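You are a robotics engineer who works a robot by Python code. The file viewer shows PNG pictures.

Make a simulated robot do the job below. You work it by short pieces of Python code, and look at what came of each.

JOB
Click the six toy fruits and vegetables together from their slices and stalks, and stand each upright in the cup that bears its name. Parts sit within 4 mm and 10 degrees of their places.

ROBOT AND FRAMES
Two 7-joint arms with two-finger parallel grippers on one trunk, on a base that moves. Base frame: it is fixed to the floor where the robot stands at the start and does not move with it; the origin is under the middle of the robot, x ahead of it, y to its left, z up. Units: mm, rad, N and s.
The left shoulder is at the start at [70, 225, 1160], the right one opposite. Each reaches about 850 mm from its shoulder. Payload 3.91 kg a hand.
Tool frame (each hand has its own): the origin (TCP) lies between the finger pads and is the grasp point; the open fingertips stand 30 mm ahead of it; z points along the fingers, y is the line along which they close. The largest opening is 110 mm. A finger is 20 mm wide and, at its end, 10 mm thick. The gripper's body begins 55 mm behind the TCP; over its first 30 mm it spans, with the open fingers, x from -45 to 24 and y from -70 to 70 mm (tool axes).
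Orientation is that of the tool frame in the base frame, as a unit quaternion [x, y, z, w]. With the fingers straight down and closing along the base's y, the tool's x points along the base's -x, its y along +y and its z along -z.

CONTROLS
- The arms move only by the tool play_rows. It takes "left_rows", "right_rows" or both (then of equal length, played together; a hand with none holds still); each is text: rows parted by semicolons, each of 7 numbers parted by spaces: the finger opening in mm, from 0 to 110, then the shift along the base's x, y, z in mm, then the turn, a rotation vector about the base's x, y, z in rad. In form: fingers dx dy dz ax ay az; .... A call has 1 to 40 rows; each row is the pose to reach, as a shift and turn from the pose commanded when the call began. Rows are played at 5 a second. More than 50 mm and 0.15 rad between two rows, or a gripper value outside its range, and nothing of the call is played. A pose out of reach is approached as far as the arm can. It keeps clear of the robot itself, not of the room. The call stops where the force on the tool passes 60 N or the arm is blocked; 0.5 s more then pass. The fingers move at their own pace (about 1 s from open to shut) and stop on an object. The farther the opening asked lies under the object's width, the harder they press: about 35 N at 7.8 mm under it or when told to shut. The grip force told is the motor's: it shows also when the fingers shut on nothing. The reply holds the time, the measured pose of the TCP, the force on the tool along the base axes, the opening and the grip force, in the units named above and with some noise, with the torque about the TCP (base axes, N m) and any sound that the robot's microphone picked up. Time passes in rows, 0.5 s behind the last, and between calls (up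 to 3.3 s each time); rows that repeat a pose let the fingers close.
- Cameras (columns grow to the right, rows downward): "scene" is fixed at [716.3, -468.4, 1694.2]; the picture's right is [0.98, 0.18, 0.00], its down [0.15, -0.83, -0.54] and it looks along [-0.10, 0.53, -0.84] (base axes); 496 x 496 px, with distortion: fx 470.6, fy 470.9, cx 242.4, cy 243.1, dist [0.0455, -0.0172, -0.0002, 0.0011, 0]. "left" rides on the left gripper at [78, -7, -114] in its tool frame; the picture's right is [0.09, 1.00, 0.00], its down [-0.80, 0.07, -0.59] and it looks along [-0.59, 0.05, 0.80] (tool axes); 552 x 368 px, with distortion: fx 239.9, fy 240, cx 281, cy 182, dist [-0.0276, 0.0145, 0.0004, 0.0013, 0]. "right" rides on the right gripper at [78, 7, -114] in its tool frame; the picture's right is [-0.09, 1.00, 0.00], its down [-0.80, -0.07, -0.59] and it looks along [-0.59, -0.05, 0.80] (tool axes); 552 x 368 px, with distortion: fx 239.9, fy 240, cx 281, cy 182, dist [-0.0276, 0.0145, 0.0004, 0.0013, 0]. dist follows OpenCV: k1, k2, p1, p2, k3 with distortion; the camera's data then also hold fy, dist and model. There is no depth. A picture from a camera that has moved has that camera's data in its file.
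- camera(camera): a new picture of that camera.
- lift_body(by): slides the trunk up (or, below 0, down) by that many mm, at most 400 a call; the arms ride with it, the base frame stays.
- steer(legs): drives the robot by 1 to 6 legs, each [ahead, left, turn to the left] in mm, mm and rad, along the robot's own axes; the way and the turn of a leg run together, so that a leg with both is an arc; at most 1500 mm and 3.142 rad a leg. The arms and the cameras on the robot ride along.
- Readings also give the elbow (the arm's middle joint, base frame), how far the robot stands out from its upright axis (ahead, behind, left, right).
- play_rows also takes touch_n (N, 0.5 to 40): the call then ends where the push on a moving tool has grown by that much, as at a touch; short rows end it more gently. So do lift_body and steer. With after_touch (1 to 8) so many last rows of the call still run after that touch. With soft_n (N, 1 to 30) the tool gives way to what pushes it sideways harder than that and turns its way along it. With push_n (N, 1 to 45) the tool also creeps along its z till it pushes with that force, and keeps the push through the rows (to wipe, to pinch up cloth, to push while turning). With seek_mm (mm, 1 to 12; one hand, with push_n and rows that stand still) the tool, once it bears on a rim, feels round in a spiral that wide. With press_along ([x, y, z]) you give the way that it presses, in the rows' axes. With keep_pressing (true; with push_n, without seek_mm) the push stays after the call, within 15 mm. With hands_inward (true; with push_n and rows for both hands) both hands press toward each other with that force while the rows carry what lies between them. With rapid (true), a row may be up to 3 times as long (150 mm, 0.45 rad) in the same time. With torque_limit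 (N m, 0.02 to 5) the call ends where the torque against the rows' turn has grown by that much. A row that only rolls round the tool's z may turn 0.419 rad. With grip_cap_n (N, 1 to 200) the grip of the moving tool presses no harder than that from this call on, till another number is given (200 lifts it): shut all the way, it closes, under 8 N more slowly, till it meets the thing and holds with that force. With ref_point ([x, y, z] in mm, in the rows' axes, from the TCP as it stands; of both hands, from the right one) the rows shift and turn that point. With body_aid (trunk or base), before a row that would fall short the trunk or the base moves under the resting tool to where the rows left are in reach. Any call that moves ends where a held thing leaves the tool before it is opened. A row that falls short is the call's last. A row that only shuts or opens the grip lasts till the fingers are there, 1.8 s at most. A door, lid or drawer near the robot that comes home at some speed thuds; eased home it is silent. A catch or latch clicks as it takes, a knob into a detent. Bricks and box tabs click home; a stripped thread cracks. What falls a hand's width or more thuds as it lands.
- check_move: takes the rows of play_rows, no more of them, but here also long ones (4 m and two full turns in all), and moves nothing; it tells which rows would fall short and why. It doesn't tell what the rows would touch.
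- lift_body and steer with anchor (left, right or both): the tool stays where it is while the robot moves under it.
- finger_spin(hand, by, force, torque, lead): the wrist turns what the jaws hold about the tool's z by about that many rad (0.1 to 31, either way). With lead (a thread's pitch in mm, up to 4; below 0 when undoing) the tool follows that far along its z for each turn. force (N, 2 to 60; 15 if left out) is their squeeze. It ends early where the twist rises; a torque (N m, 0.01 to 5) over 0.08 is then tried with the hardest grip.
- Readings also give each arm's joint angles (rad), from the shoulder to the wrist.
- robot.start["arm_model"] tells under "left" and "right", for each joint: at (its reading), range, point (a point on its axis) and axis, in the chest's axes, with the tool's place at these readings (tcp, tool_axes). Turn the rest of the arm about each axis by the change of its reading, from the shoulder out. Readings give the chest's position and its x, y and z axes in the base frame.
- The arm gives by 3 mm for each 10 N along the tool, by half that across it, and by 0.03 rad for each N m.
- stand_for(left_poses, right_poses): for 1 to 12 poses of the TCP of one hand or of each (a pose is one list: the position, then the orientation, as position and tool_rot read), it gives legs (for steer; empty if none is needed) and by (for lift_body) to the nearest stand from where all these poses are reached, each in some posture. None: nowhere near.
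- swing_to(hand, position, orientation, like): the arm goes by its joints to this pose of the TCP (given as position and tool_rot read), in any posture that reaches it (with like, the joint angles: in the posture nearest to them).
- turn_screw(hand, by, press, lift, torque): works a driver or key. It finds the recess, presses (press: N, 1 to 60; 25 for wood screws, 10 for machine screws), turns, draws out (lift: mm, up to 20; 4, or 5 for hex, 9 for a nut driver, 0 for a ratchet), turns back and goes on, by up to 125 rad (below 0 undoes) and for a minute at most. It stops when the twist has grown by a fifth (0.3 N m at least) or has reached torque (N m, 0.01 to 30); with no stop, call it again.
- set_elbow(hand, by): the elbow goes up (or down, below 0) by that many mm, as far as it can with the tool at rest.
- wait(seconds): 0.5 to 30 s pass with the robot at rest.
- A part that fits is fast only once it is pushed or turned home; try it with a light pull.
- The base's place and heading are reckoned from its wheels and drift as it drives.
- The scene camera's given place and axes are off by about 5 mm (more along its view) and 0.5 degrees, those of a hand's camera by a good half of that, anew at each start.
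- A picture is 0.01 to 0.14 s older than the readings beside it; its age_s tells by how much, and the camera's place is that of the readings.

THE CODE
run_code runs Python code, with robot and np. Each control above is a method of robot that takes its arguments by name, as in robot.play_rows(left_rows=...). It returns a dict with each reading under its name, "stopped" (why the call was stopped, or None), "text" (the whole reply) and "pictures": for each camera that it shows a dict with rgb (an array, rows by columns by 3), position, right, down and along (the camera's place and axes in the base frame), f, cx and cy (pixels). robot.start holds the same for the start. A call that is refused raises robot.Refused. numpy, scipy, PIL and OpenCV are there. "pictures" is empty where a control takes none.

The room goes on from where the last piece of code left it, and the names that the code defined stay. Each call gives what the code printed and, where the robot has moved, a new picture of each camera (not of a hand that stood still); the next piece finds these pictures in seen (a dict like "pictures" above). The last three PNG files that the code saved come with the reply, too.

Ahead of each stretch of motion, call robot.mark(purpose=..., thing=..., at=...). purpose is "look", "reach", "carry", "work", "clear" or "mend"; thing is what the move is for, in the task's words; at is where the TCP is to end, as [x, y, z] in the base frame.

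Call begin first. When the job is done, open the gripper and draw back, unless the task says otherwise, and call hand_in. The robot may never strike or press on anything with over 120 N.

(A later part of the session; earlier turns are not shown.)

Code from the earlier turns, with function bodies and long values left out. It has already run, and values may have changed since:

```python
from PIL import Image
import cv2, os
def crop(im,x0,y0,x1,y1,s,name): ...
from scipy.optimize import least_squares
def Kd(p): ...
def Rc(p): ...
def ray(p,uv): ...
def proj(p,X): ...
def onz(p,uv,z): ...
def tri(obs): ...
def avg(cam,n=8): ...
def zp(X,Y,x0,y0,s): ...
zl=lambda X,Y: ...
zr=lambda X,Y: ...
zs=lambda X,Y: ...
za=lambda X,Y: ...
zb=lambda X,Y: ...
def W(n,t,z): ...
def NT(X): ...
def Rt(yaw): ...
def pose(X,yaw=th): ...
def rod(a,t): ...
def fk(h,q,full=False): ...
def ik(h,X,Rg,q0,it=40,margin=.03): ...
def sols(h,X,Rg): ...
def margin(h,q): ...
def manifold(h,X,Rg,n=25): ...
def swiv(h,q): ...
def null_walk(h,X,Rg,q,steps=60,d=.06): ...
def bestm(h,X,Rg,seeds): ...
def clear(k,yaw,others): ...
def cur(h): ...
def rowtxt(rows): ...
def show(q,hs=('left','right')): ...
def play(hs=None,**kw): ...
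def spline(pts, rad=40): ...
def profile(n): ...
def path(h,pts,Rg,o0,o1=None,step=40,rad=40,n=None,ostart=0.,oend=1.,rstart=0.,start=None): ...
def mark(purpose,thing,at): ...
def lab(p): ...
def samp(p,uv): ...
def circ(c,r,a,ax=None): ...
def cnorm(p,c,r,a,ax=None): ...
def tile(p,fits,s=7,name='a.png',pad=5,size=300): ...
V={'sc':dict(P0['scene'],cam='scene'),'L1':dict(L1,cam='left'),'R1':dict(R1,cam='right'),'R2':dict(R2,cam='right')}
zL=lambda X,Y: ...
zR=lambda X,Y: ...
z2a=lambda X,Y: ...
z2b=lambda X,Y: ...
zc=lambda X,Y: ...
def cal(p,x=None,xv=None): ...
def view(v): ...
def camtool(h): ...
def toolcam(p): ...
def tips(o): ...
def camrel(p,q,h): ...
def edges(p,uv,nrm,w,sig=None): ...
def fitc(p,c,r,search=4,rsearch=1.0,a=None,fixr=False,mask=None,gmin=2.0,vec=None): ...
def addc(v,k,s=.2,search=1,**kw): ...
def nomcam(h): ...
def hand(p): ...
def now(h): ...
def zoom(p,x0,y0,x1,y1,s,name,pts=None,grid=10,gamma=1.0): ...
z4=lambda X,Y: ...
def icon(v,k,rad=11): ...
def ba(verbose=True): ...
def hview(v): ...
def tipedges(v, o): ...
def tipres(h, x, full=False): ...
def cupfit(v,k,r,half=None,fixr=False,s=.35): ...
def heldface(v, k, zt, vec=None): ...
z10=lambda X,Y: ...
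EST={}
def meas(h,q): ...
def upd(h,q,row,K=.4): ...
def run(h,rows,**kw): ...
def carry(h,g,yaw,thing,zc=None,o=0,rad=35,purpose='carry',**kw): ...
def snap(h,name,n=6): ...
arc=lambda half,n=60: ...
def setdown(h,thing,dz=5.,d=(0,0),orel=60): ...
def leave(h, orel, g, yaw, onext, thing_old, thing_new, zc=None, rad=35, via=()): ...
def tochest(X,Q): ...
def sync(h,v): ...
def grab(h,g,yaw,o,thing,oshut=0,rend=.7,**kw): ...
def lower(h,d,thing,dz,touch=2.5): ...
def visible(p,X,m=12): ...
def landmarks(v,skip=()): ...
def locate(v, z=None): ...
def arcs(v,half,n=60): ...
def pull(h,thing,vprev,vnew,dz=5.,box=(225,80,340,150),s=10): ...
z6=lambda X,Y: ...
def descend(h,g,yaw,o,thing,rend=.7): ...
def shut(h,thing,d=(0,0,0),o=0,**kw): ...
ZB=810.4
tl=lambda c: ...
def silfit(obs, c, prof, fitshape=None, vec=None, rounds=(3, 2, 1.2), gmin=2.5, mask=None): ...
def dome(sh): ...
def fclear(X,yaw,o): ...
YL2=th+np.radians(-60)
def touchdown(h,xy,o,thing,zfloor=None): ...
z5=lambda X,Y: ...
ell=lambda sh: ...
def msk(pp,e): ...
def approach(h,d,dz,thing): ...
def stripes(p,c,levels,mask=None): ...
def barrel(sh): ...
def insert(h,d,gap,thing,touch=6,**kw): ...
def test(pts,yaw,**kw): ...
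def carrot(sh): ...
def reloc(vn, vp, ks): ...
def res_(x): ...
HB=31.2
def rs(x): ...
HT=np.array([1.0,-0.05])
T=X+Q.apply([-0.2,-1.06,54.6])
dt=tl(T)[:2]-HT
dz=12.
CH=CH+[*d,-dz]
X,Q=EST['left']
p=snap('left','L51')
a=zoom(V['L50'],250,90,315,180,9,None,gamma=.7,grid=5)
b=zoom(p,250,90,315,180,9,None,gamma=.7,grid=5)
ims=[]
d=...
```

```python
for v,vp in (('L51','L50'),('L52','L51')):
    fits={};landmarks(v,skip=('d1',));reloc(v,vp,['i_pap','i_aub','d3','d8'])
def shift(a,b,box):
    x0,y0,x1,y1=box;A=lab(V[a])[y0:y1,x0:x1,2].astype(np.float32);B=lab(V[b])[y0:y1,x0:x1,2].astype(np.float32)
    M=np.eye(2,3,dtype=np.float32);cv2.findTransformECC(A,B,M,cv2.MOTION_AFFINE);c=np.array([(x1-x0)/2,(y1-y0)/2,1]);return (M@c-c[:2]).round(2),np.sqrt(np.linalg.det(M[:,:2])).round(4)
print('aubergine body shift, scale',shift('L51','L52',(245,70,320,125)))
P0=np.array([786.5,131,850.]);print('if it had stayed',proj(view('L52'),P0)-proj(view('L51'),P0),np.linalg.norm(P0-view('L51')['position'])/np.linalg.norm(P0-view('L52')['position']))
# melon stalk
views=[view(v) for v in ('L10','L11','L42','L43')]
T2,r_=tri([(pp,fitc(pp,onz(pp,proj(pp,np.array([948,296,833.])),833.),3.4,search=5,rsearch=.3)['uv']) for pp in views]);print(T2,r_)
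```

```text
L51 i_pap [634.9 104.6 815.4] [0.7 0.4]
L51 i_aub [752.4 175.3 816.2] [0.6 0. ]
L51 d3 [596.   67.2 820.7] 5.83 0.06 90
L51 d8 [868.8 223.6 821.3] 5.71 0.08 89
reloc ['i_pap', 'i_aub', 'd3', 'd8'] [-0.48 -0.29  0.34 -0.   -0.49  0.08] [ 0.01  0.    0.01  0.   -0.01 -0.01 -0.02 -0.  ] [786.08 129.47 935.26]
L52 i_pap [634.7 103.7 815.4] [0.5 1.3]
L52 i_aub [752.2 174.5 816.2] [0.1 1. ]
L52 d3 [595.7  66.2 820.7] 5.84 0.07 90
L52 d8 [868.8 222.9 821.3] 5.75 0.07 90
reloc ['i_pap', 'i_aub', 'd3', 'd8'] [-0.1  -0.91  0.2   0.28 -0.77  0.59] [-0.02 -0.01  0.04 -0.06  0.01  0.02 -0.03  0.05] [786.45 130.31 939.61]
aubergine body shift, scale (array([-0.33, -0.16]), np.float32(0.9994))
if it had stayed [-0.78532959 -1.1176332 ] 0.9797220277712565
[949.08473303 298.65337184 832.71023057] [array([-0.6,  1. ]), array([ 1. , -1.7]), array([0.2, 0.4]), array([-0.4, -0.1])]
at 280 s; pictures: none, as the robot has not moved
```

```python
sync('left','L52')
setdown('left','aubergine',dz=5.,d=(0,0))
X=EST['left'][0];mark('clear','aubergine',X)
run('left',[[42,0,0,0,0,0,0]]);X=EST['left'][0]
g=np.r_[949,298,885.]
rows=path('left',[np.r_[X[:2],976],np.r_[860,207,968],np.r_[g[:2]-[10,10],903],g],Rt(YL2),42,rad=25,start=EST['left'],step=36)
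for rw in rows:
    if np.hypot(rw[1],rw[2])>25: rw[0]=32
mark('reach','melon stalk',g);q=run('left',rows)
p=snap('left','L53');X,Q=EST['left']
f=fitc(p,np.r_[g[:2],ZB],7.3,search=5,rsearch=0,a=arcs('L53',1.4),vec=[0,1,0]);print(f['c'],f['r'],f['res'],tl(f['c']))
f2=fitc(p,np.r_[f['c'][:2],832.8],3.4,search=1.5,rsearch=.3);print(f2['c'],f2['r'],tl(f2['c']))
zoom(p,255,95,310,150,14,'a.png',gamma=.7,grid=5,pts=np.vstack([proj(p,circ(f['c'],f['r'],np.linspace(0,6.28,30))),proj(p,circ(f2['c'],f2['r'],np.linspace(0,6.28,16)))]))
```

```text
left t 281.0 pos [785.5, 129.3, 936.6] yaw -60.2 tilt [-0.     0.003] F [0.6, 0.0, -0.4] T [0.0, 0.02, 0.01] open 24.1 grip 16.0 q [1.972, 0.119, -2.044, 1.459, -1.192, 0.44, 1.857]
   stopped: None | chest z 1174.3 | ["left joints allow a turn about the tool's z of: [5.236, -1.222]"]
   est [786.3 129.9 935. ] innov [-0.3 -1.   0.9] tilt [-0.0007  0.0016]
left t 281.9 pos [785.8, 129.3, 936.1] yaw -60.2 tilt [-0.     0.003] F [0.9, 0.5, 0.2] T [-0.02, 0.04, 0.06] open 41.8 grip 0.1 q [1.97, 0.117, -2.046, 1.456, -1.192, 0.44, 1.855]
   stopped: None | chest z 1174.3 | ["left joints allow a turn about the tool's z of: [5.236, -1.222]"]
   est [786.4 129.6 935. ] innov [ 0.1 -0.6  0. ] tilt [-0.0011  0.0018]
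left t 284.4 pos [948.5, 298.6, 883.6] yaw -59.8 tilt [-0.003  0.002] F [1.2, -0.1, 0.3] T [-0.02, 0.01, 0.0] open 31.7 grip 0.0 q [1.817, 0.328, -2.239, 1.028, -1.169, 0.496, 1.255]
   stopped: None | chest z 1172.9 | ["left joints allow a turn about the tool's z of: [4.363, -1.92]"]
   est [949.2 297.9 884.5] innov [ 0.6 -0.3 -1.3] tilt [-0.0014  0.0007]
[948.0890665  297.00130651 810.4       ] 7.084343161683793 0.18335446648313963 [-0.6224199  -1.25354218 74.08104854]
[948.01636988 297.26166579 832.8       ] 3.4473775856605116 [-0.32771063 -1.28054462 51.68137245]
at 284 s; pictures: scene, left, a.png
```

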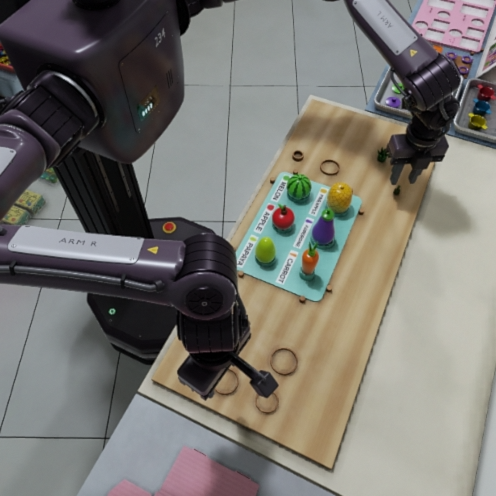

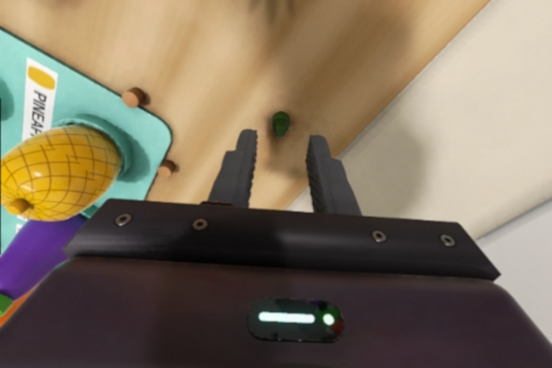

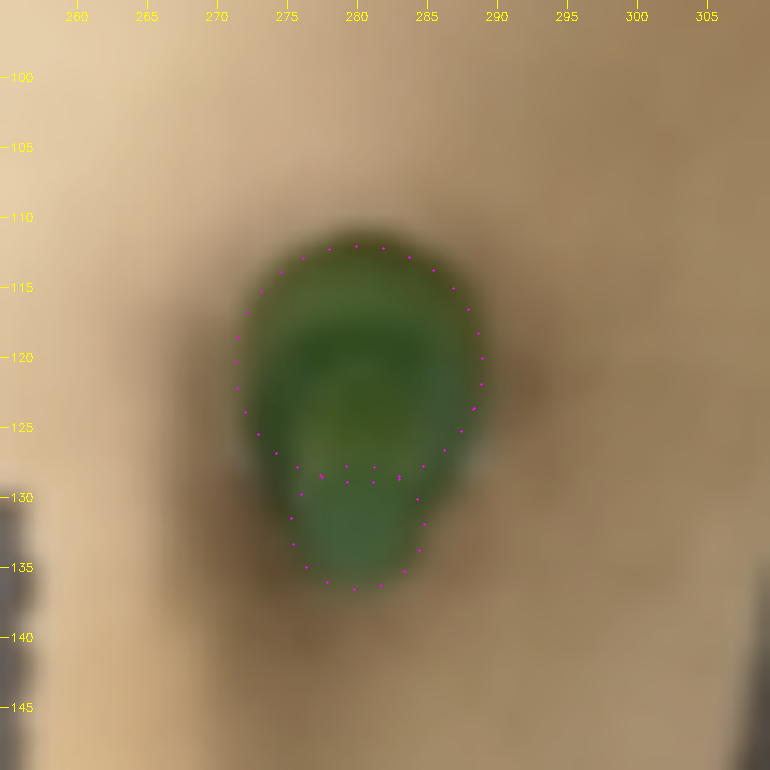

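```python
g2=np.r_[948.0,297.3,843.5]
q=descend('left',g2,YL2,32,'melon stalk')
p=snap('left','L54');X,Q=EST['left']
f=fitc(p,np.r_[g2[:2],ZB],7.1,search=4,rsearch=0,a=arcs('L54',1.4),vec=[0,1,0]);print(f['c'],f['r'],f['res'],tl(f['c']))
f2=fitc(p,np.r_[f['c'][:2],832.8],3.4,search=1.5,rsearch=.3);print(f2['c'],f2['r'],tl(f2['c']))
zoom(p,250,120,315,180,13,'a.png',gamma=.7,grid=5,pts=np.vstack([proj(p,circ(f['c'],f['r'],np.linspace(0,6.28,30))),proj(p,circ(f2['c'],f2['r'],np.linspace(0,6.28,16)))]))
```

```text
aim [948.  297.3 843.5]
left t 285.4 pos [948.6, 299.5, 843.5] yaw -59.6 tilt [ 0.006 -0.002] F [-0.4, 0.5, -1.0] T [0.01, -0.01, 0.01] open 31.7 grip 0.0 q [1.71, 0.335, -2.182, 0.986, -1.145, 0.41, 1.236]
   stopped: None | chest z 1175.4 | ["left joints allow a turn about the tool's z of: [4.363, -1.92]"]
   est [948.6 297.8 843.3] innov [ 1.5  1.3 -0.4] tilt [ 0.0019 -0.0011]
[946.78701725 297.25893923 810.4       ] 7.163114705069304 0.16344102506848363 [ 4.91538281e-03 -1.92413005e+00  3.29247806e+01]
[947.34402807 296.88829304 832.8       ] 3.4488443284369668 [-0.53462471 -1.45041937 10.52629551]
at 285 s; pictures: scene, left, a.png
```

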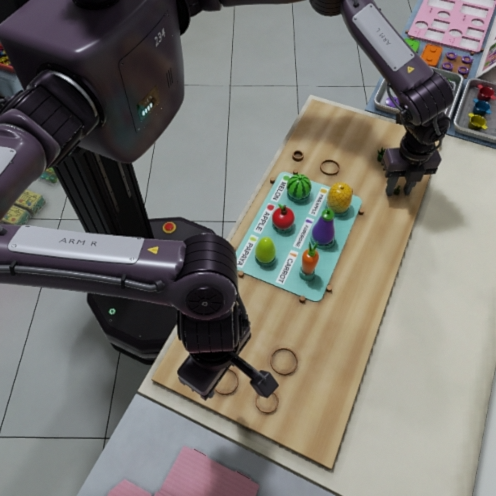

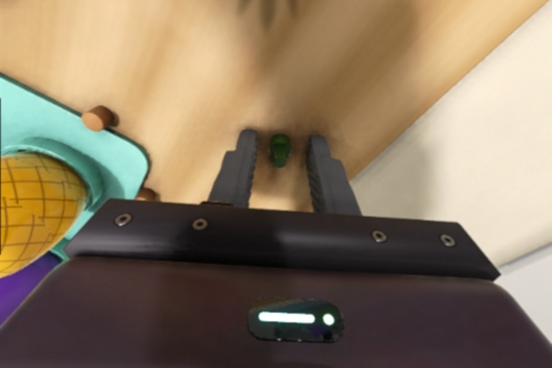

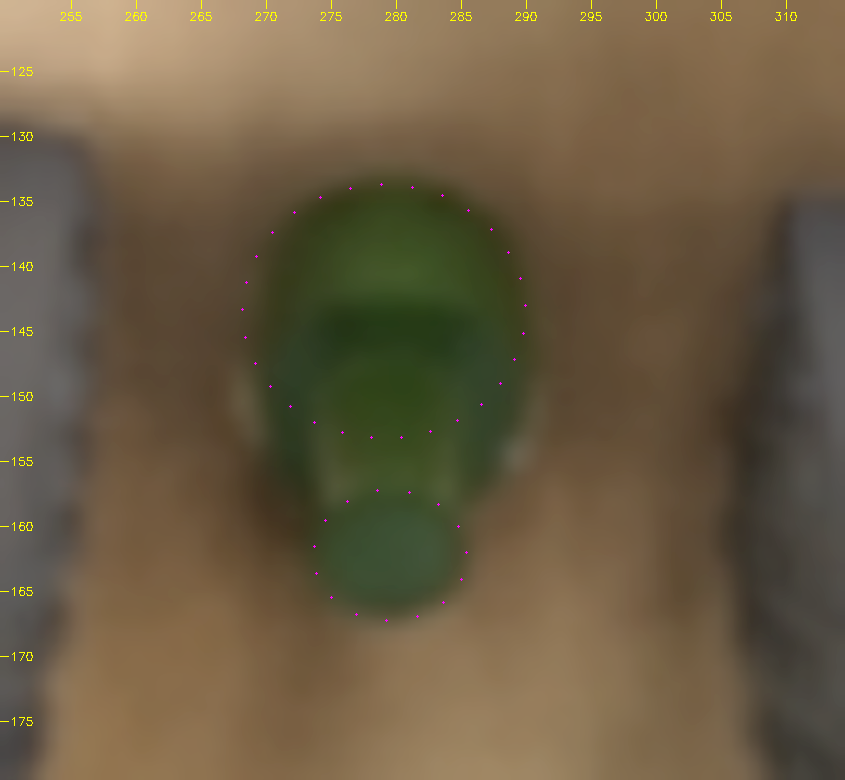

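```python
d=Q.apply([-0.2,-1.5,0]);d[2]=0
mark('reach','melon stalk',X+d)
q=run('left',[[22,*d,0,0,0],[0,*d,0,0,0]],grip_cap_n=15)
p=snap('left','L55');X,Q=EST['left']
f=fitc(p,np.r_[X[:2],ZB],7.1,search=3,rsearch=0,a=arcs('L55',1.2),vec=[0,1,0],fixr=True);print(f['c'],f['r'],f['res'],tl(f['c']))
f2=fitc(p,np.r_[f['c'][:2],832.8],3.4,search=1.5,rsearch=.3);print(f2['c'],f2['r'],tl(f2['c']))
zoom(p,250,120,315,180,13,'a.png',gamma=.6,grid=5,pts=np.vstack([proj(p,circ(f['c'],f['r'],np.linspace(0,6.28,30))),proj(p,circ(f2['c'],f2['r'],np.linspace(0,6.28,16)))]))
# melon peg from the right hand's views
ims=[]
for v in ('R44','R45','R46'):
    pp=view(v);c=np.array([718.3,249.2,877.]);uv=proj(pp,c);x0,y0=int(uv[0])-15,int(uv[1])-15;ims.append(zoom(pp,x0,y0,x0+30,y0+30,13,None,gamma=.8,grid=5,pts=proj(pp,c+np.outer([-4,-2,0,2,4,6],[0,0,1]))))
Image.fromarray(np.hstack(ims)).save('b.png')
```

```text
left t 287.0 pos [947.9, 299.0, 844.0] yaw -59.8 tilt [ 0.    -0.003] F [-0.2, 0.2, -0.2] T [0.01, 0.0, 0.02] open 14.3 grip 13.5 q [1.712, 0.337, -2.178, 0.993, -1.15, 0.408, 1.236]
   stopped: None | chest z 1175.3 | ["left joints allow a turn about the tool's z of: [4.363, -1.92]"]
   est [947.4 297.7 843.4] innov [0.6 1.1 0.3] tilt [ 0.0017 -0.0013]
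[947.36709709 297.73606633 810.4       ] 7.1 0.22271196966343954 [ 0.14497853 -0.08866542 33.03761499]
[947.50981449 297.3250043  832.8       ] 3.343245971051198 [-0.32752487 -0.03070888 10.63844711]
at 287 s; pictures: scene, left, a.png, b.png
```

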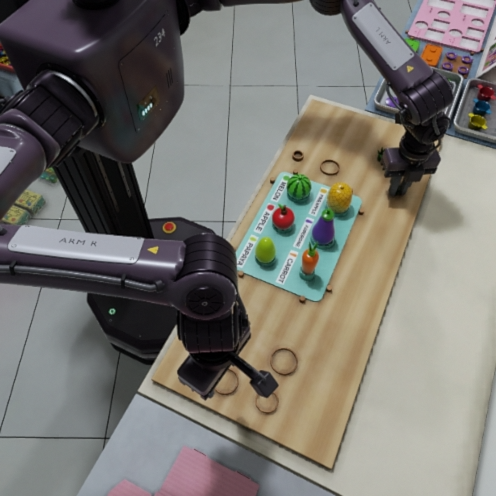

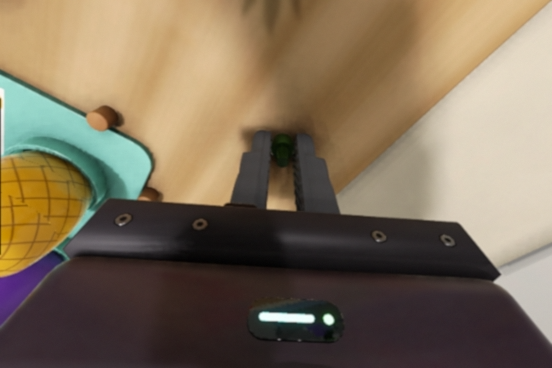

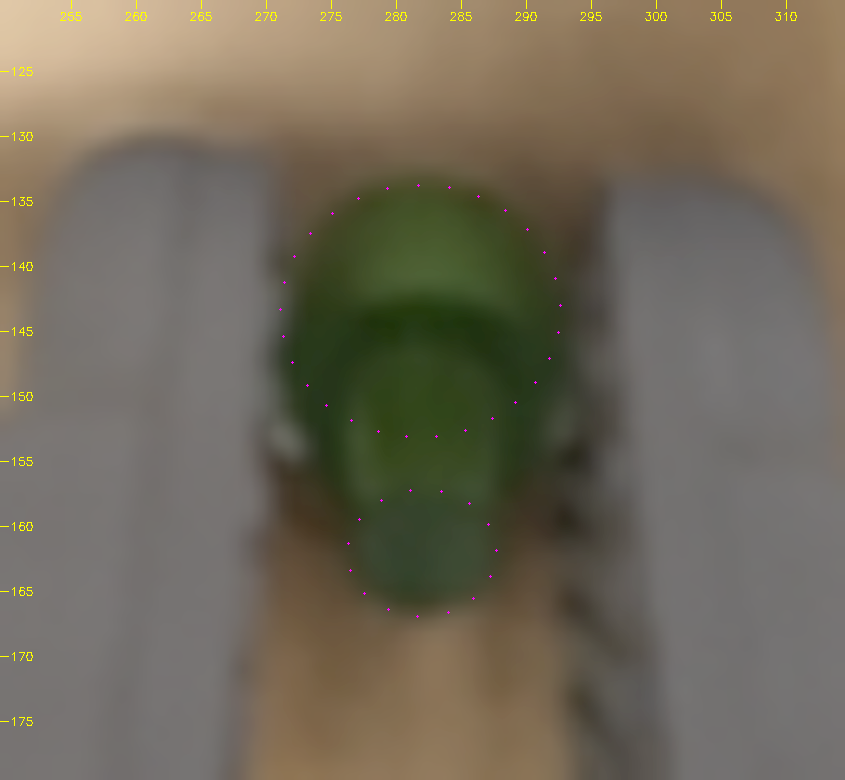

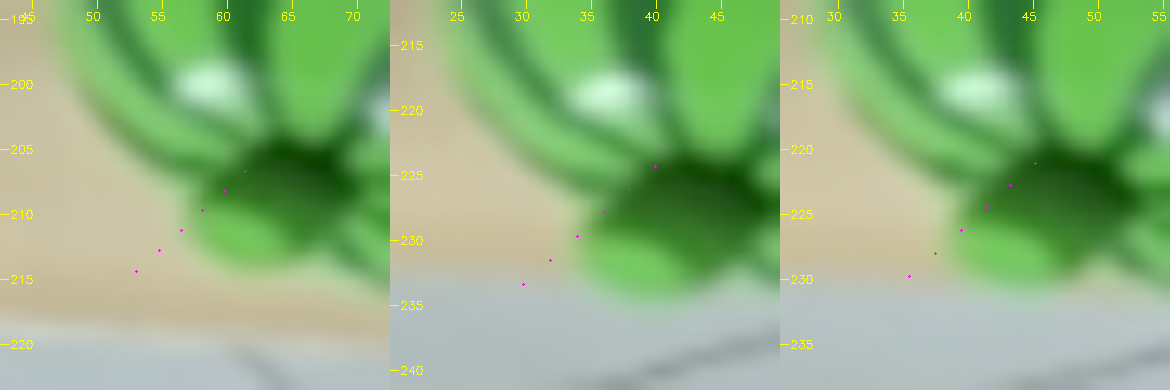

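```python
HT=np.array([0.0,-0.05]);HB=33.0
# peg height of the melon's top from when it was held
for v,uv in (('R36',(282.3,175.8)),('R37',(282.2,175.5)),('R34',None)):
    if uv is None: continue
    pp=cal(V[v]);Xh,Qh=hand(V[v])
    print(v,[(hh,Qh.inv().apply(onz(pp,np.array(uv),Xh[2]-31+hh)-Xh)[:2].round(2).tolist()) for hh in (35,36,37,38)])
ps=cal(dict(avg('scene',10),cam='scene'));V['sc6']=ps
c=np.array([718.3,249.2,843.3]);uv=proj(ps,c);zoom(ps,int(uv[0])-18,int(uv[1])-22,int(uv[0])+18,int(uv[1])+14,20,'a.png',gamma=.8,grid=5,pts=proj(ps,np.vstack([circ(c,29,np.linspace(0,6.28,30)),c+np.outer([30,37],[0,0,1])])))
for v,uv in (('R44',(61.5,211.7)),('R45',(38.5,231.8)),('R46',(43,228.3))): print(v,onz(view(v),np.array(uv),880.3))
pp=view('R44')
sph=lambda sh:[(30.3*np.sin(t),29*np.cos(t)) for t in np.linspace(-1.2,1.55,24)]
cc,_,res,out=silfit([pp],c,sph,None,vec=[0,.7,-.7],rounds=(5,3,2,1.2),mask=lambda p_,e:e[:,1]<216);print(cc,res);tile(None,out,name='b.png',size=500)
```

```text
R36 [(35, [-0.35, -0.07]), (36, [0.35, -0.01]), (37, [1.05, 0.04]), (38, [1.75, 0.1])]
R37 [(35, [-0.14, -0.1]), (36, [0.56, -0.05]), (37, [1.26, 0.01]), (38, [1.95, 0.06])]
R44 [718.10636759 243.22591064 880.3       ]
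R45 [716.57360991 245.26762761 880.3       ]
R46 [716.66675127 246.0218686  880.3       ]
[714.69706962 250.32774433 843.3       ] 0.34927076710162197
at 287 s; pictures: a.png, b.png
```

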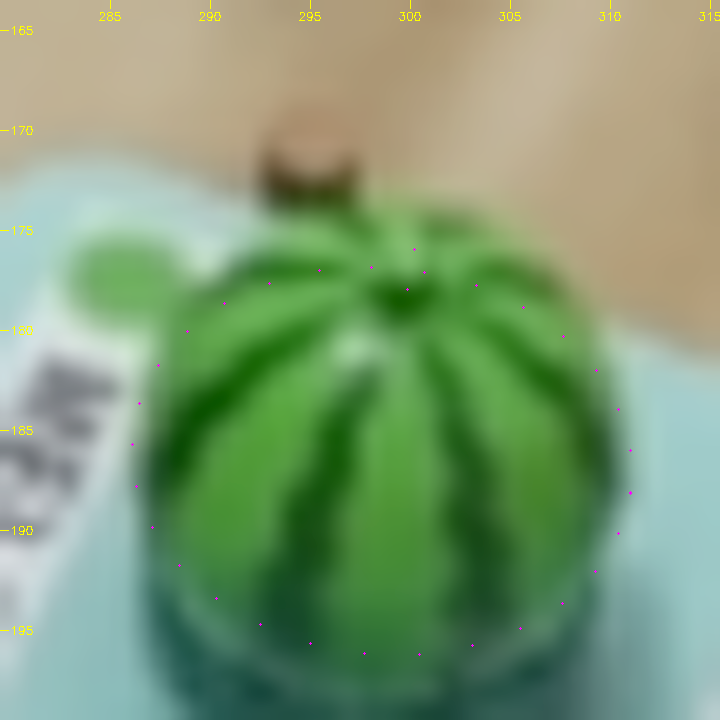

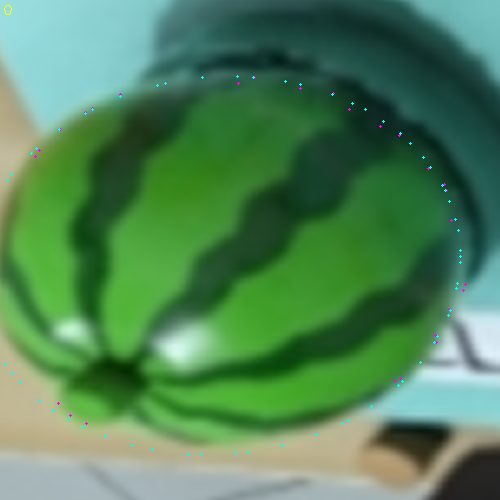

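```python
tc=np.array([717.7,249.0,871.6])
g=np.r_[tc[:2]-Rt(YL2).apply([*HT,0])[:2],tc[2]+HB+27];CH=g.copy()
X=EST['left'][0]
rows=path('left',[np.r_[X[:2],915],np.r_[850,277,942],np.r_[g[:2]+[10,2],940],g],Rt(YL2),0,rad=35,start=EST['left'],step=36)
t=robot.check_move(left_rows=rowtxt(rows))['text'];print(t[-300:])
if 'every row' in t:
    mark('carry','melon stalk',g);q=run('left',rows)
    snap('left','L56');fits={};landmarks('L56');locate('L56');print(EST['left'][0]);
    p=view('L56');X,Q=hview('L56')
    zoom(p,240,75,325,180,9,'a.png',pts=np.vstack([proj(p,circ(tc+[0,0,7],3.5,np.linspace(0,6.28,14))),proj(p,circ(X+Q.apply([*HT,HB]),7.1,np.linspace(0,6.28,30)))]),gamma=.7,grid=5)
```

```text
every row is in reach
left t 289.3 pos [714.7, 250.6, 932.4] yaw -59.8 tilt [ 0.002 -0.001] F [-0.2, 0.7, -0.4] T [0.0, 0.02, 0.02] open 14.3 grip 12.8 q [2.03, 0.545, -2.009, 2.039, -1.227, 0.257, 1.988]
   stopped: None | chest z 1173.2 | ["left joints allow a turn about the tool's z of: [5.236, -1.047]"]
   est [717.  249.6 931.5] innov [-1.8  1.6 -0.4] tilt [ 0.0005 -0.0001]
L56 i_melon [685.1 293.3 816.1] [-0.  1.]
L56 i_pine [777.7 269.1 815.8] [-0.1  0.6]
L56 d5 [652.5 279.6 821.9] 5.94 0.08 90
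L56 d6 [704.1 314.  821.9] 5.98 0.16 86
  dropped d6
L56 d7 [840.4 278.4 821.1] 6.03 0.12 81
locate L56 ['i_melon', 'i_pine', 'd5', 'd7'] [-0.07 -0.4  -0.45  0.57 -0.39  0.02] res [ 0.7 -0.   0.3  0.2 -0.9 -0.1 -0.3 -0.2] [716.7  250.21 931.53]
[717.0476399  249.64555272 931.45782114]
at 289 s; pictures: scene, left, a.png
```

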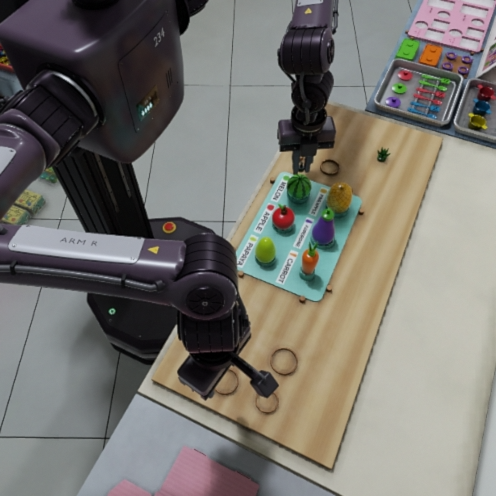

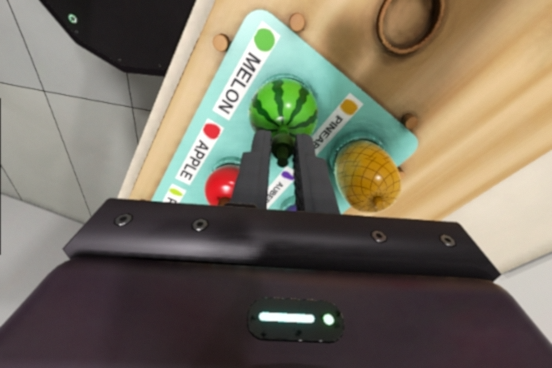

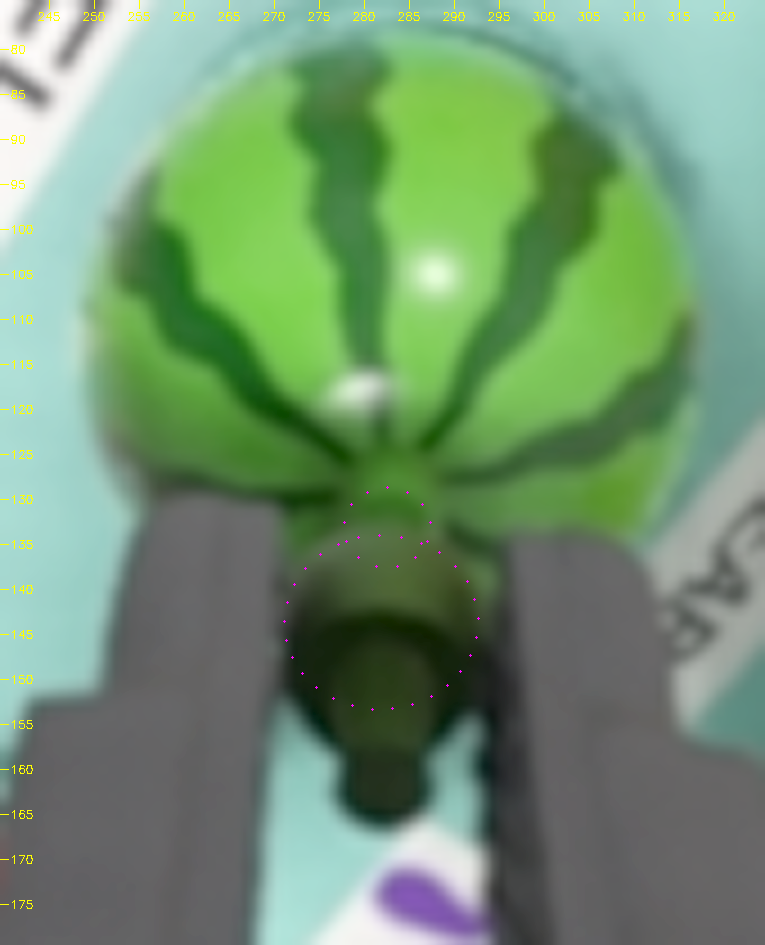

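```python
sync('left','L56');p=view('L56');X,Q=EST['left']
sph=lambda sh:[((28.8 if t>0 else 28.5)*np.sin(t),sh[0]*np.cos(t)) for t in np.linspace(-1.2,1.55,24)]
cc,sh,res,out=silfit([p],np.r_[tc[:2],843.3],sph,[29],vec=[0,.3,-.95],rounds=(3,2,1.2),mask=lambda p_,e:e[:,1]<128);print(cc,sh,res,tl(cc))
fb=fitc(p,X+Q.apply([*HT,HB]),7.1,search=1,rsearch=0,a=arcs('L56',1.2),vec=[0,-.9,.4],fixr=True);print('held',tl(fb['c']).round(2),fb['res'])
f2=fitc(p,X+Q.apply([*HT,HB-22.4]),3.35,search=1,rsearch=0,a=arcs('L56',1.5)+np.pi,vec=[1,0,0]);print('stem',tl(f2['c']).round(2),f2['r'])
# stripe pattern: find the pole that makes the stripes most regular on the ring near the top
def score(cxy):
    s=0;a=np.radians(np.arange(0,360,2.));zs=[]
    for rr in (5.5,6.5,7.5,9,11):
        z=843.3+28.8*np.sqrt(1-(rr/29)**2);uv=proj(p,circ([*cxy,z],rr,a));ok=(uv[:,1]<129.5+(uv[:,0]-282)*.09)
        L=samp(p,uv)[:,0];L=np.minimum(L,np.percentile(L[ok],70));L=(L-L[ok].mean())*ok;zs.append((L*np.exp(8j*a)).sum()/ok.sum())
    return abs(np.sum(zs))
G=[(score(cc[:2]+[dx,dy]),dx,dy) for dx in np.arange(-3,3.1,.2) for dy in np.arange(-3,3.1,.2)];b=max(G);pole=np.r_[cc[:2]+b[1:],872.1];print(b,pole,tl(pole))
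out['b']=(p,fb);tile(None,out,size=450,name='b.png')
zoom(p,265,112,300,147,24,'a.png',pts=np.vstack([proj(p,circ(pole,3.9,np.linspace(0,6.28,18))),proj(p,pole),proj(p,circ(pole+[0,0,6.5],3.,np.linspace(0,6.28,10)))]),gamma=.9,grid=5);print(CH,X)
```

```text
[718.37646577 249.81107735 843.3       ] [28.41118388] 0.287085483560352 [-0.85308331  1.49873841 88.23304308]
held [ 0.63 -0.34 33.  ] 0.16636420301356075
stem [-0.3   0.12 10.6 ] 3.155418061948025
(np.float64(14.421409930787572), np.float64(-0.799999999999998), np.float64(-0.3999999999999977)) [717.57646577 249.41107735 872.1       ] [-1.01949754  0.62386037 59.43292338]
[717.74822787 249.01319365 931.6       ] [716.7044647  250.21256755 931.53314047]
at 289 s; pictures: b.png, a.png
```

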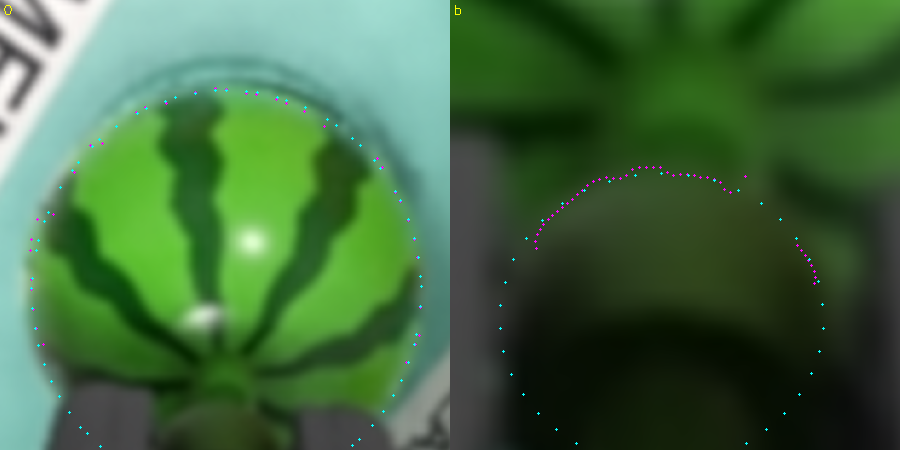

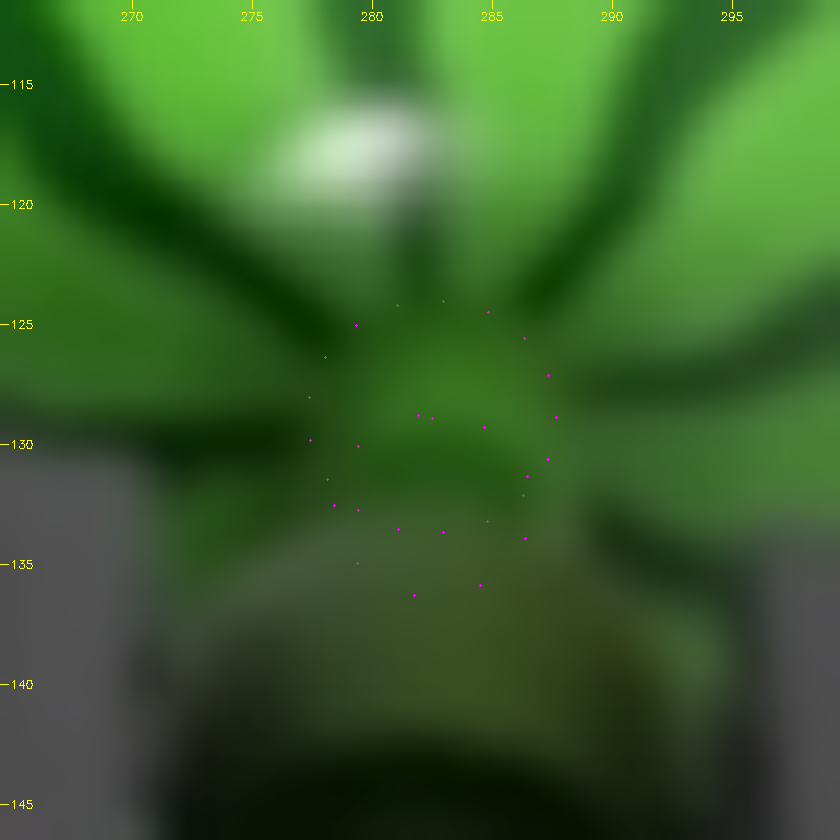

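```python
HT=np.array([0.1,-0.05]);T=X+Q.apply([-1.15,0.85,59.5]);print(T)
dt=tl(T)[:2]-HT;d=Q.apply([*dt,0])[:2]+.4*(X-CH)[:2];dz=15.5;print(dt,d)
CH=CH+[*d,-dz]
q=approach('left',d,dz,'melon stalk')
snap('left','L57');fits={};landmarks('L57');reloc('L57','L56',['i_melon','i_pine','d5','d6','d7']);sync('left','L57')
p=view('L57');X,Q=EST['left'];print('target',tl(T).round(2),CH,X)
c2,_,res,out=silfit([p],cc,lambda s:sph(sh),None,vec=[0,.3,-.95],rounds=(3,2,1.2),mask=lambda p_,e:e[:,1]<128);print(c2,cc,res)
```

```text
[717.82907387 249.34506927 872.03290769]
[-1.25  0.9 ] [ 0.78112017 -0.48761645]
left t 290.1 pos [718.9, 250.2, 915.3] yaw -59.8 tilt [ 0.002 -0.001] F [0.1, -1.1, 0.6] T [0.0, 0.01, 0.0] open 14.3 grip 14.2 q [1.993, 0.536, -2.026, 2.019, -1.206, 0.222, 1.976]
   stopped: None | chest z 1173.2 | ["left joints allow a turn about the tool's z of: [5.061, -1.047]"]
   est [718.  249.6 915.8] innov [ 1.4 -0.2 -0.6] tilt [ 0.0005 -0.0001]
L57 i_melon [683.6 294.2 816.1] [-1.6 -1. ]
L57 i_pine [776.3 270.1 815.8] [-0.8 -0.9]
L57 d5 [650.9 280.4 821.9] 5.98 0.09 90
L57 d6 [703.3 314.8 821.9] 5.4 0.05 79
  dropped d6
L57 d7 [839.2 279.4 821.1] 5.98 0.12 84
L57 d8 [867.3 222.5 821.3] 5.89 0.26 76
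  dropped d8
reloc ['i_melon', 'i_pine', 'd5', 'd7'] [ 0.9   0.28  0.7  -0.31 -0.29  0.77] [ 0.03  0.04 -0.02  0.12  0.01 -0.08 -0.01 -0.06] [719.08 249.3  915.43]
target [ 0.39 -1.23 43.4 ] [718.52934804 248.5255772  916.1       ] [719.08150883 249.30470636 915.43266213]
[718.1611758  249.80541586 843.3       ] [718.37646577 249.81107735 843.3       ] 0.3966684879537006
at 290 s; pictures: scene, left
```

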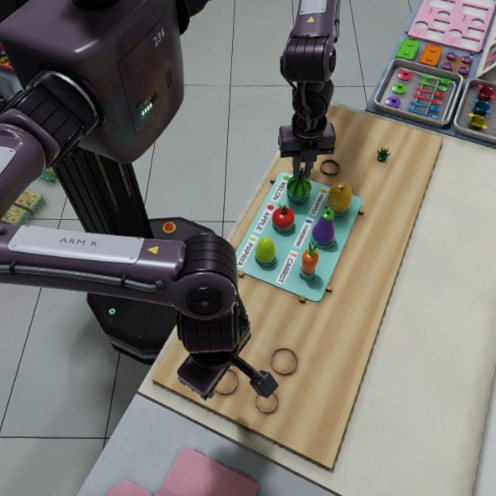

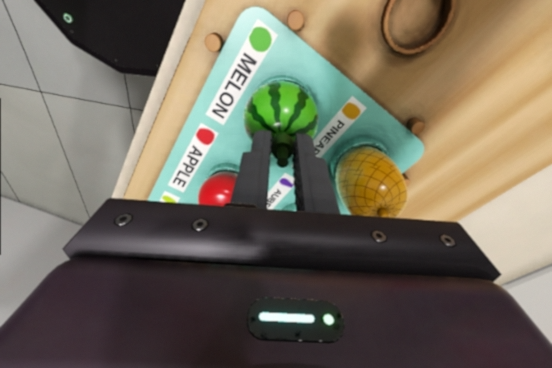

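```python
q=insert('left',np.array([-1.25,0.1]),10.6,'melon stalk',touch=5)
p=snap('left','L58');a=zoom(V['L57'],240,75,325,175,7,None,gamma=.7,grid=5);b=zoom(p,240,75,325,175,7,None,gamma=.7,grid=5);Image.fromarray(np.hstack([a,b])).save('a.png')
```

```text
left t 292.4 pos [716.4, 248.7, 906.6] yaw -59.9 tilt [ 0.002 -0.001] F [1.2, 0.3, 1.7] T [0.04, -0.1, 0.0] open 14.3 grip 14.1 q [1.967, 0.529, -2.033, 2.019, -1.196, 0.19, 1.981]
   stopped: stopped in row 8 (left hand): the force on the tool changed by as much as was asked; the commanded pose now lies on the row's line, as far along as the tool got | chest z 1173.2 | ["left joints allow a turn about the tool's z of: [5.061, -1.047]", 'heard: snap', "stopped in row 8 (left hand): the force on the tool changed by as much as was asked; the commanded pose now lies on the row's line, as far along as the tool got"]
   est [717.5 248.8 905.4] innov [-0.8 -1.5  6.6] tilt [ 0.0016 -0.0004]
gap left 0.6 SNAP
at 292 s; pictures: scene, left, a.png
```

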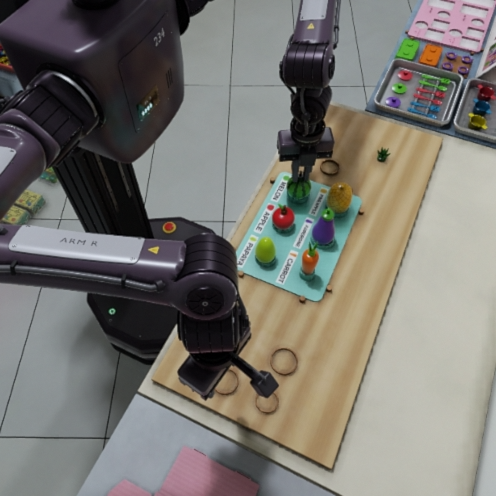

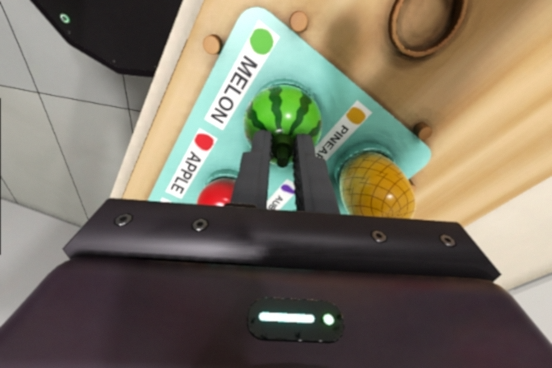

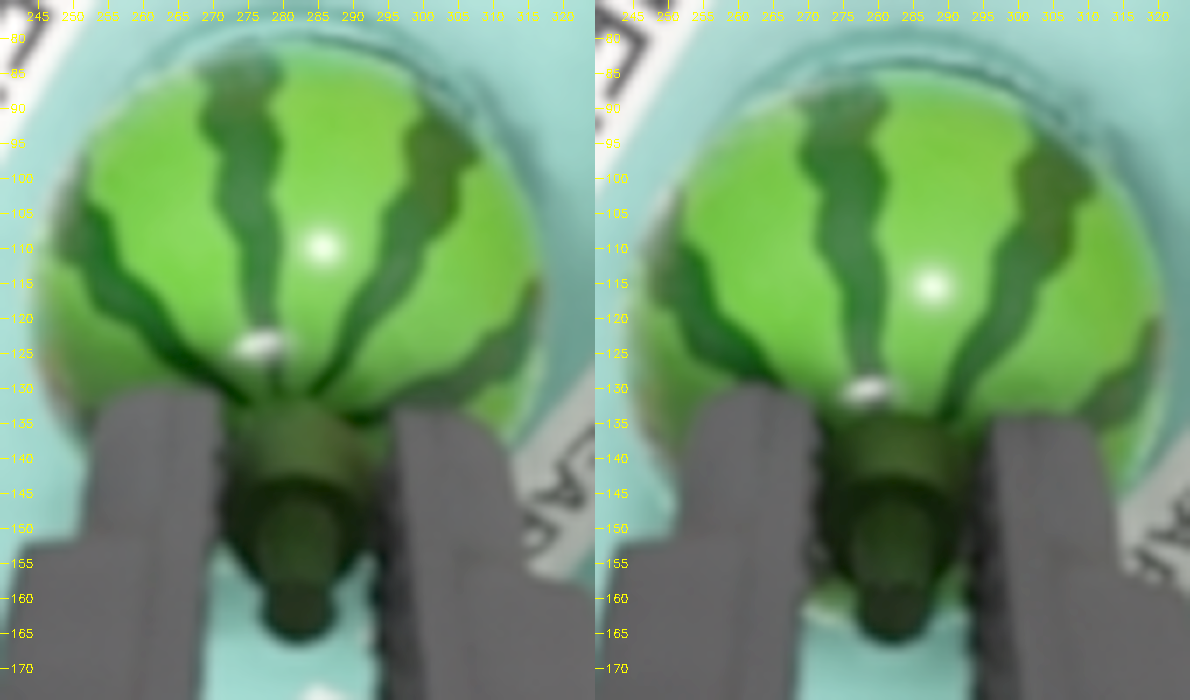

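```python
q=pull('left','melon stalk','L58','L59',box=(230,68,335,140),s=7)
print('melon shift, scale',shift('L58','L59',(255,88,312,128)))
c0=np.array([910,400.,ZB]);ims=[];org={}
for v in ('L14','L15','L40','L47','L46','L6'):
    pp=view(v);uv=proj(pp,c0+[0,0,16]);x0,y0=int(uv[0])-42,int(uv[1])-42;y0=max(y0,0);x0=min(x0,552-84);org[v]=(x0,y0)
    ims.append(np.array(zoom(pp,x0,y0,x0+84,y0+84,6,None,gamma=.7,grid=10)))
Image.fromarray(np.vstack([np.hstack(ims[:3]),np.hstack(ims[3:])])).save('b.png');print(org)
```

```text
left t 293.0 pos [715.2, 249.9, 908.7] yaw -59.8 tilt [-0.001 -0.002] F [0.8, -0.1, -0.1] T [0.0, -0.02, 0.06] open 14.3 grip 13.7 q [1.974, 0.532, -2.026, 2.021, -1.201, 0.202, 1.981]
   stopped: None | chest z 1173.2 | ["left joints allow a turn about the tool's z of: [5.061, -1.047]"]
   est [716.9 249.1 909.8] innov [-1.5  0.7 -1.6] tilt [ 0.0009 -0.0007]
melon shift, scale (array([-0.07, -0.15]), np.float32(1.0076))
{'L14': (356, 4), 'L15': (404, 26), 'L40': (121, 0), 'L47': (111, 112), 'L46': (142, 79), 'L6': (418, 138)}
at 293 s; pictures: scene, left, a.png, b.png
```

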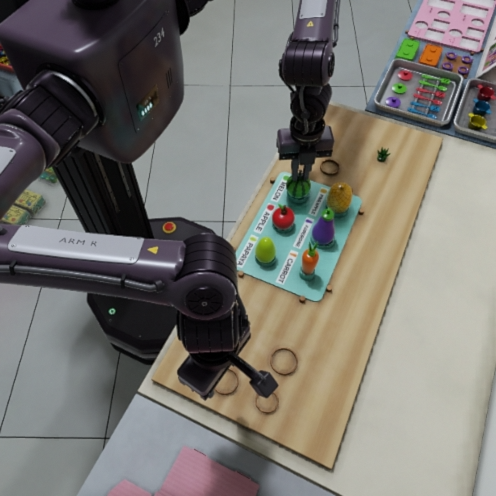

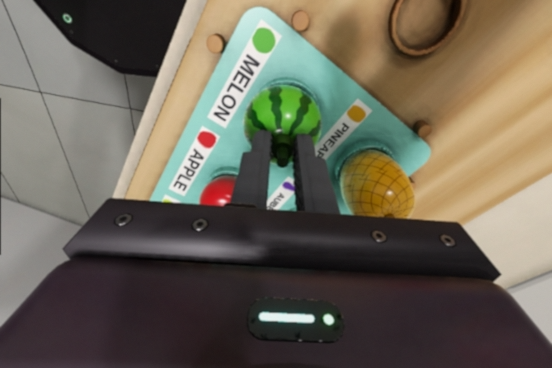

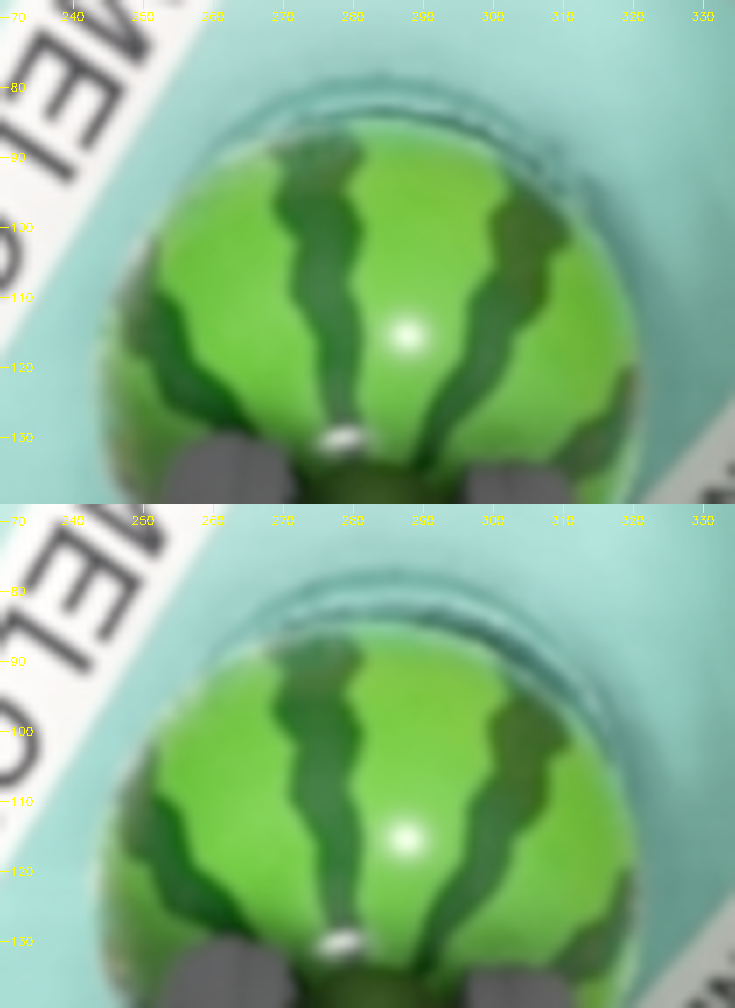

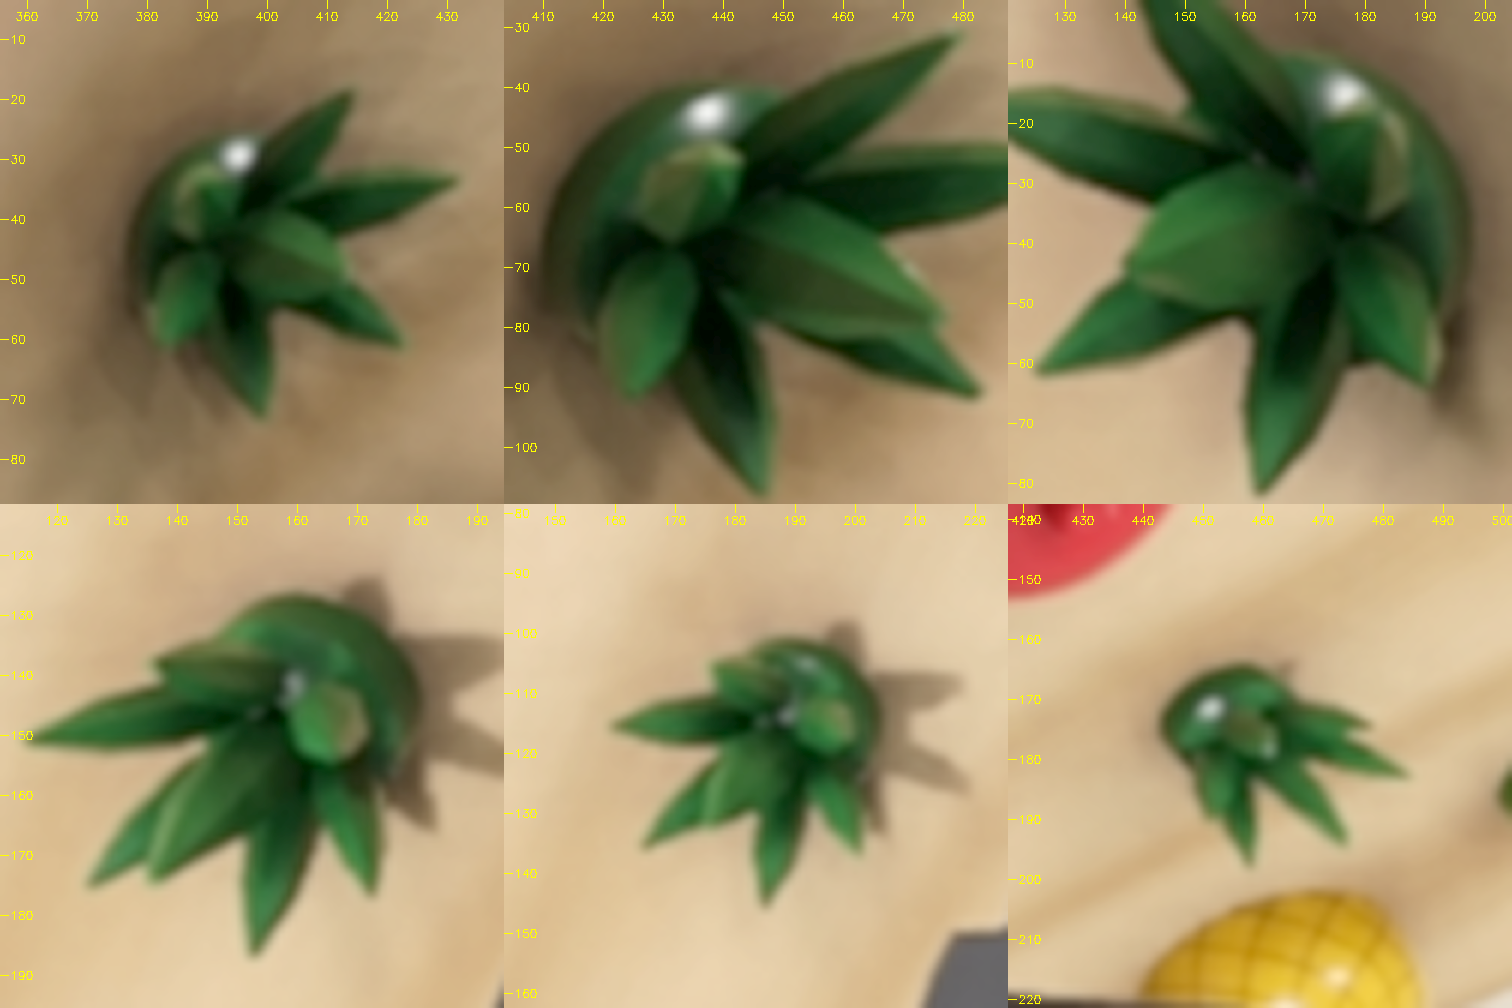

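```python
TP={'L14':([(414.5,18.3),(432.3,33.7),(423,61.6),(399.2,73.8),(382.8,61.5)],(413.3,49.3)),
'L15':([(480,30.7),(483.5,91.5),(446.7,108.3),(425,92.3)],(477.3,79)),
'L40':([(124.7,62),(162.3,82),(190.8,64.3)],(139.7,44)),
'L47':([(114.7,151),(125,175.3),(152.7,187),(173,176.8),(135.7,138.2)],(135.5,174.7))}
vs=list(TP)
def rs(x,show=False):
    rho,h,ph,hc=x[:4];o=[]
    for i,v in enumerate(vs):
        pp=view(v);c=x[4:6]+x[6+2*i:8+2*i];U=proj(pp,circ([*c,ZB+h],rho,ph+np.arange(6)*np.pi/3))
        for u in TP[v][0]:
            k=np.linalg.norm(U-u,axis=1).argmin();o+=list(U[k]-u)
            if show: w=onz(pp,np.array(u),ZB+h)[:2]-c;print(v,k,round(np.hypot(*w),1),round(np.degrees(np.arctan2(w[1],w[0]))%360,1))
        o+=list(proj(pp,np.r_[c,ZB+hc])-TP[v][1])
    return np.r_[o,x[6:]/.7]
best=min((least_squares(rs,np.r_[17,28,np.radians(a),37,910,400,np.zeros(8)]) for a in (0,15,30,45)),key=lambda s:s.cost)
x=best.x;print(x[:6].round(2),np.degrees(x[2])%60,x[6:].round(1),np.abs(best.fun).max());rs(x,True);CR=x.copy()
for v in vs:
    pp=view(v);az=np.arctan2(*(pp['position']-c0)[[1,0]]);f=fitc(pp,np.r_[x[4:6],ZB],11.5,search=2,rsearch=1.5,a=az+np.linspace(-1.1,1.1,40),vec=[.5,.85,0]);print(v,f['c'].round(1),round(f['r'],2), np.round((f['c']-np.r_[x[4:6]+x[6+2*vs.index(v):8+2*vs.index(v)],ZB])[:2]@[np.cos(az),np.sin(az)]+f['r'],2))
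```

```text
[ 1.6170e+01  2.7900e+01 -2.0000e-01  3.8360e+01  9.1014e+02  4.0024e+02] 48.556617619266014 [-0.   0.4 -0.1  0.3  0.1 -0.7  0.   0.1] 1.0283077104230751
L14 2 16.2 108.6
L14 1 16.3 48.4
L14 0 16.1 348.0
L14 5 16.1 288.2
L14 4 15.9 230.2
L15 2 16.2 108.4
L15 0 15.8 348.8
L15 5 15.9 287.5
L15 4 16.0 230.1
L40 4 16.4 228.7
L40 5 16.1 288.7
L40 0 16.5 348.1
L47 3 16.1 168.8
L47 4 16.0 228.3
L47 5 16.0 288.5
L47 0 16.2 348.7
L47 2 16.0 108.6
L14 [909.7 400.8 810.4] 10.28 10.7
L15 [910.3 400.4 810.4] 11.04 10.76
L40 [909.9 399.2 810.4] 11.22 10.7
L47 [910.1 400.  810.4] 10.74 10.46
at 293 s; pictures: none, as the robot has not moved
```

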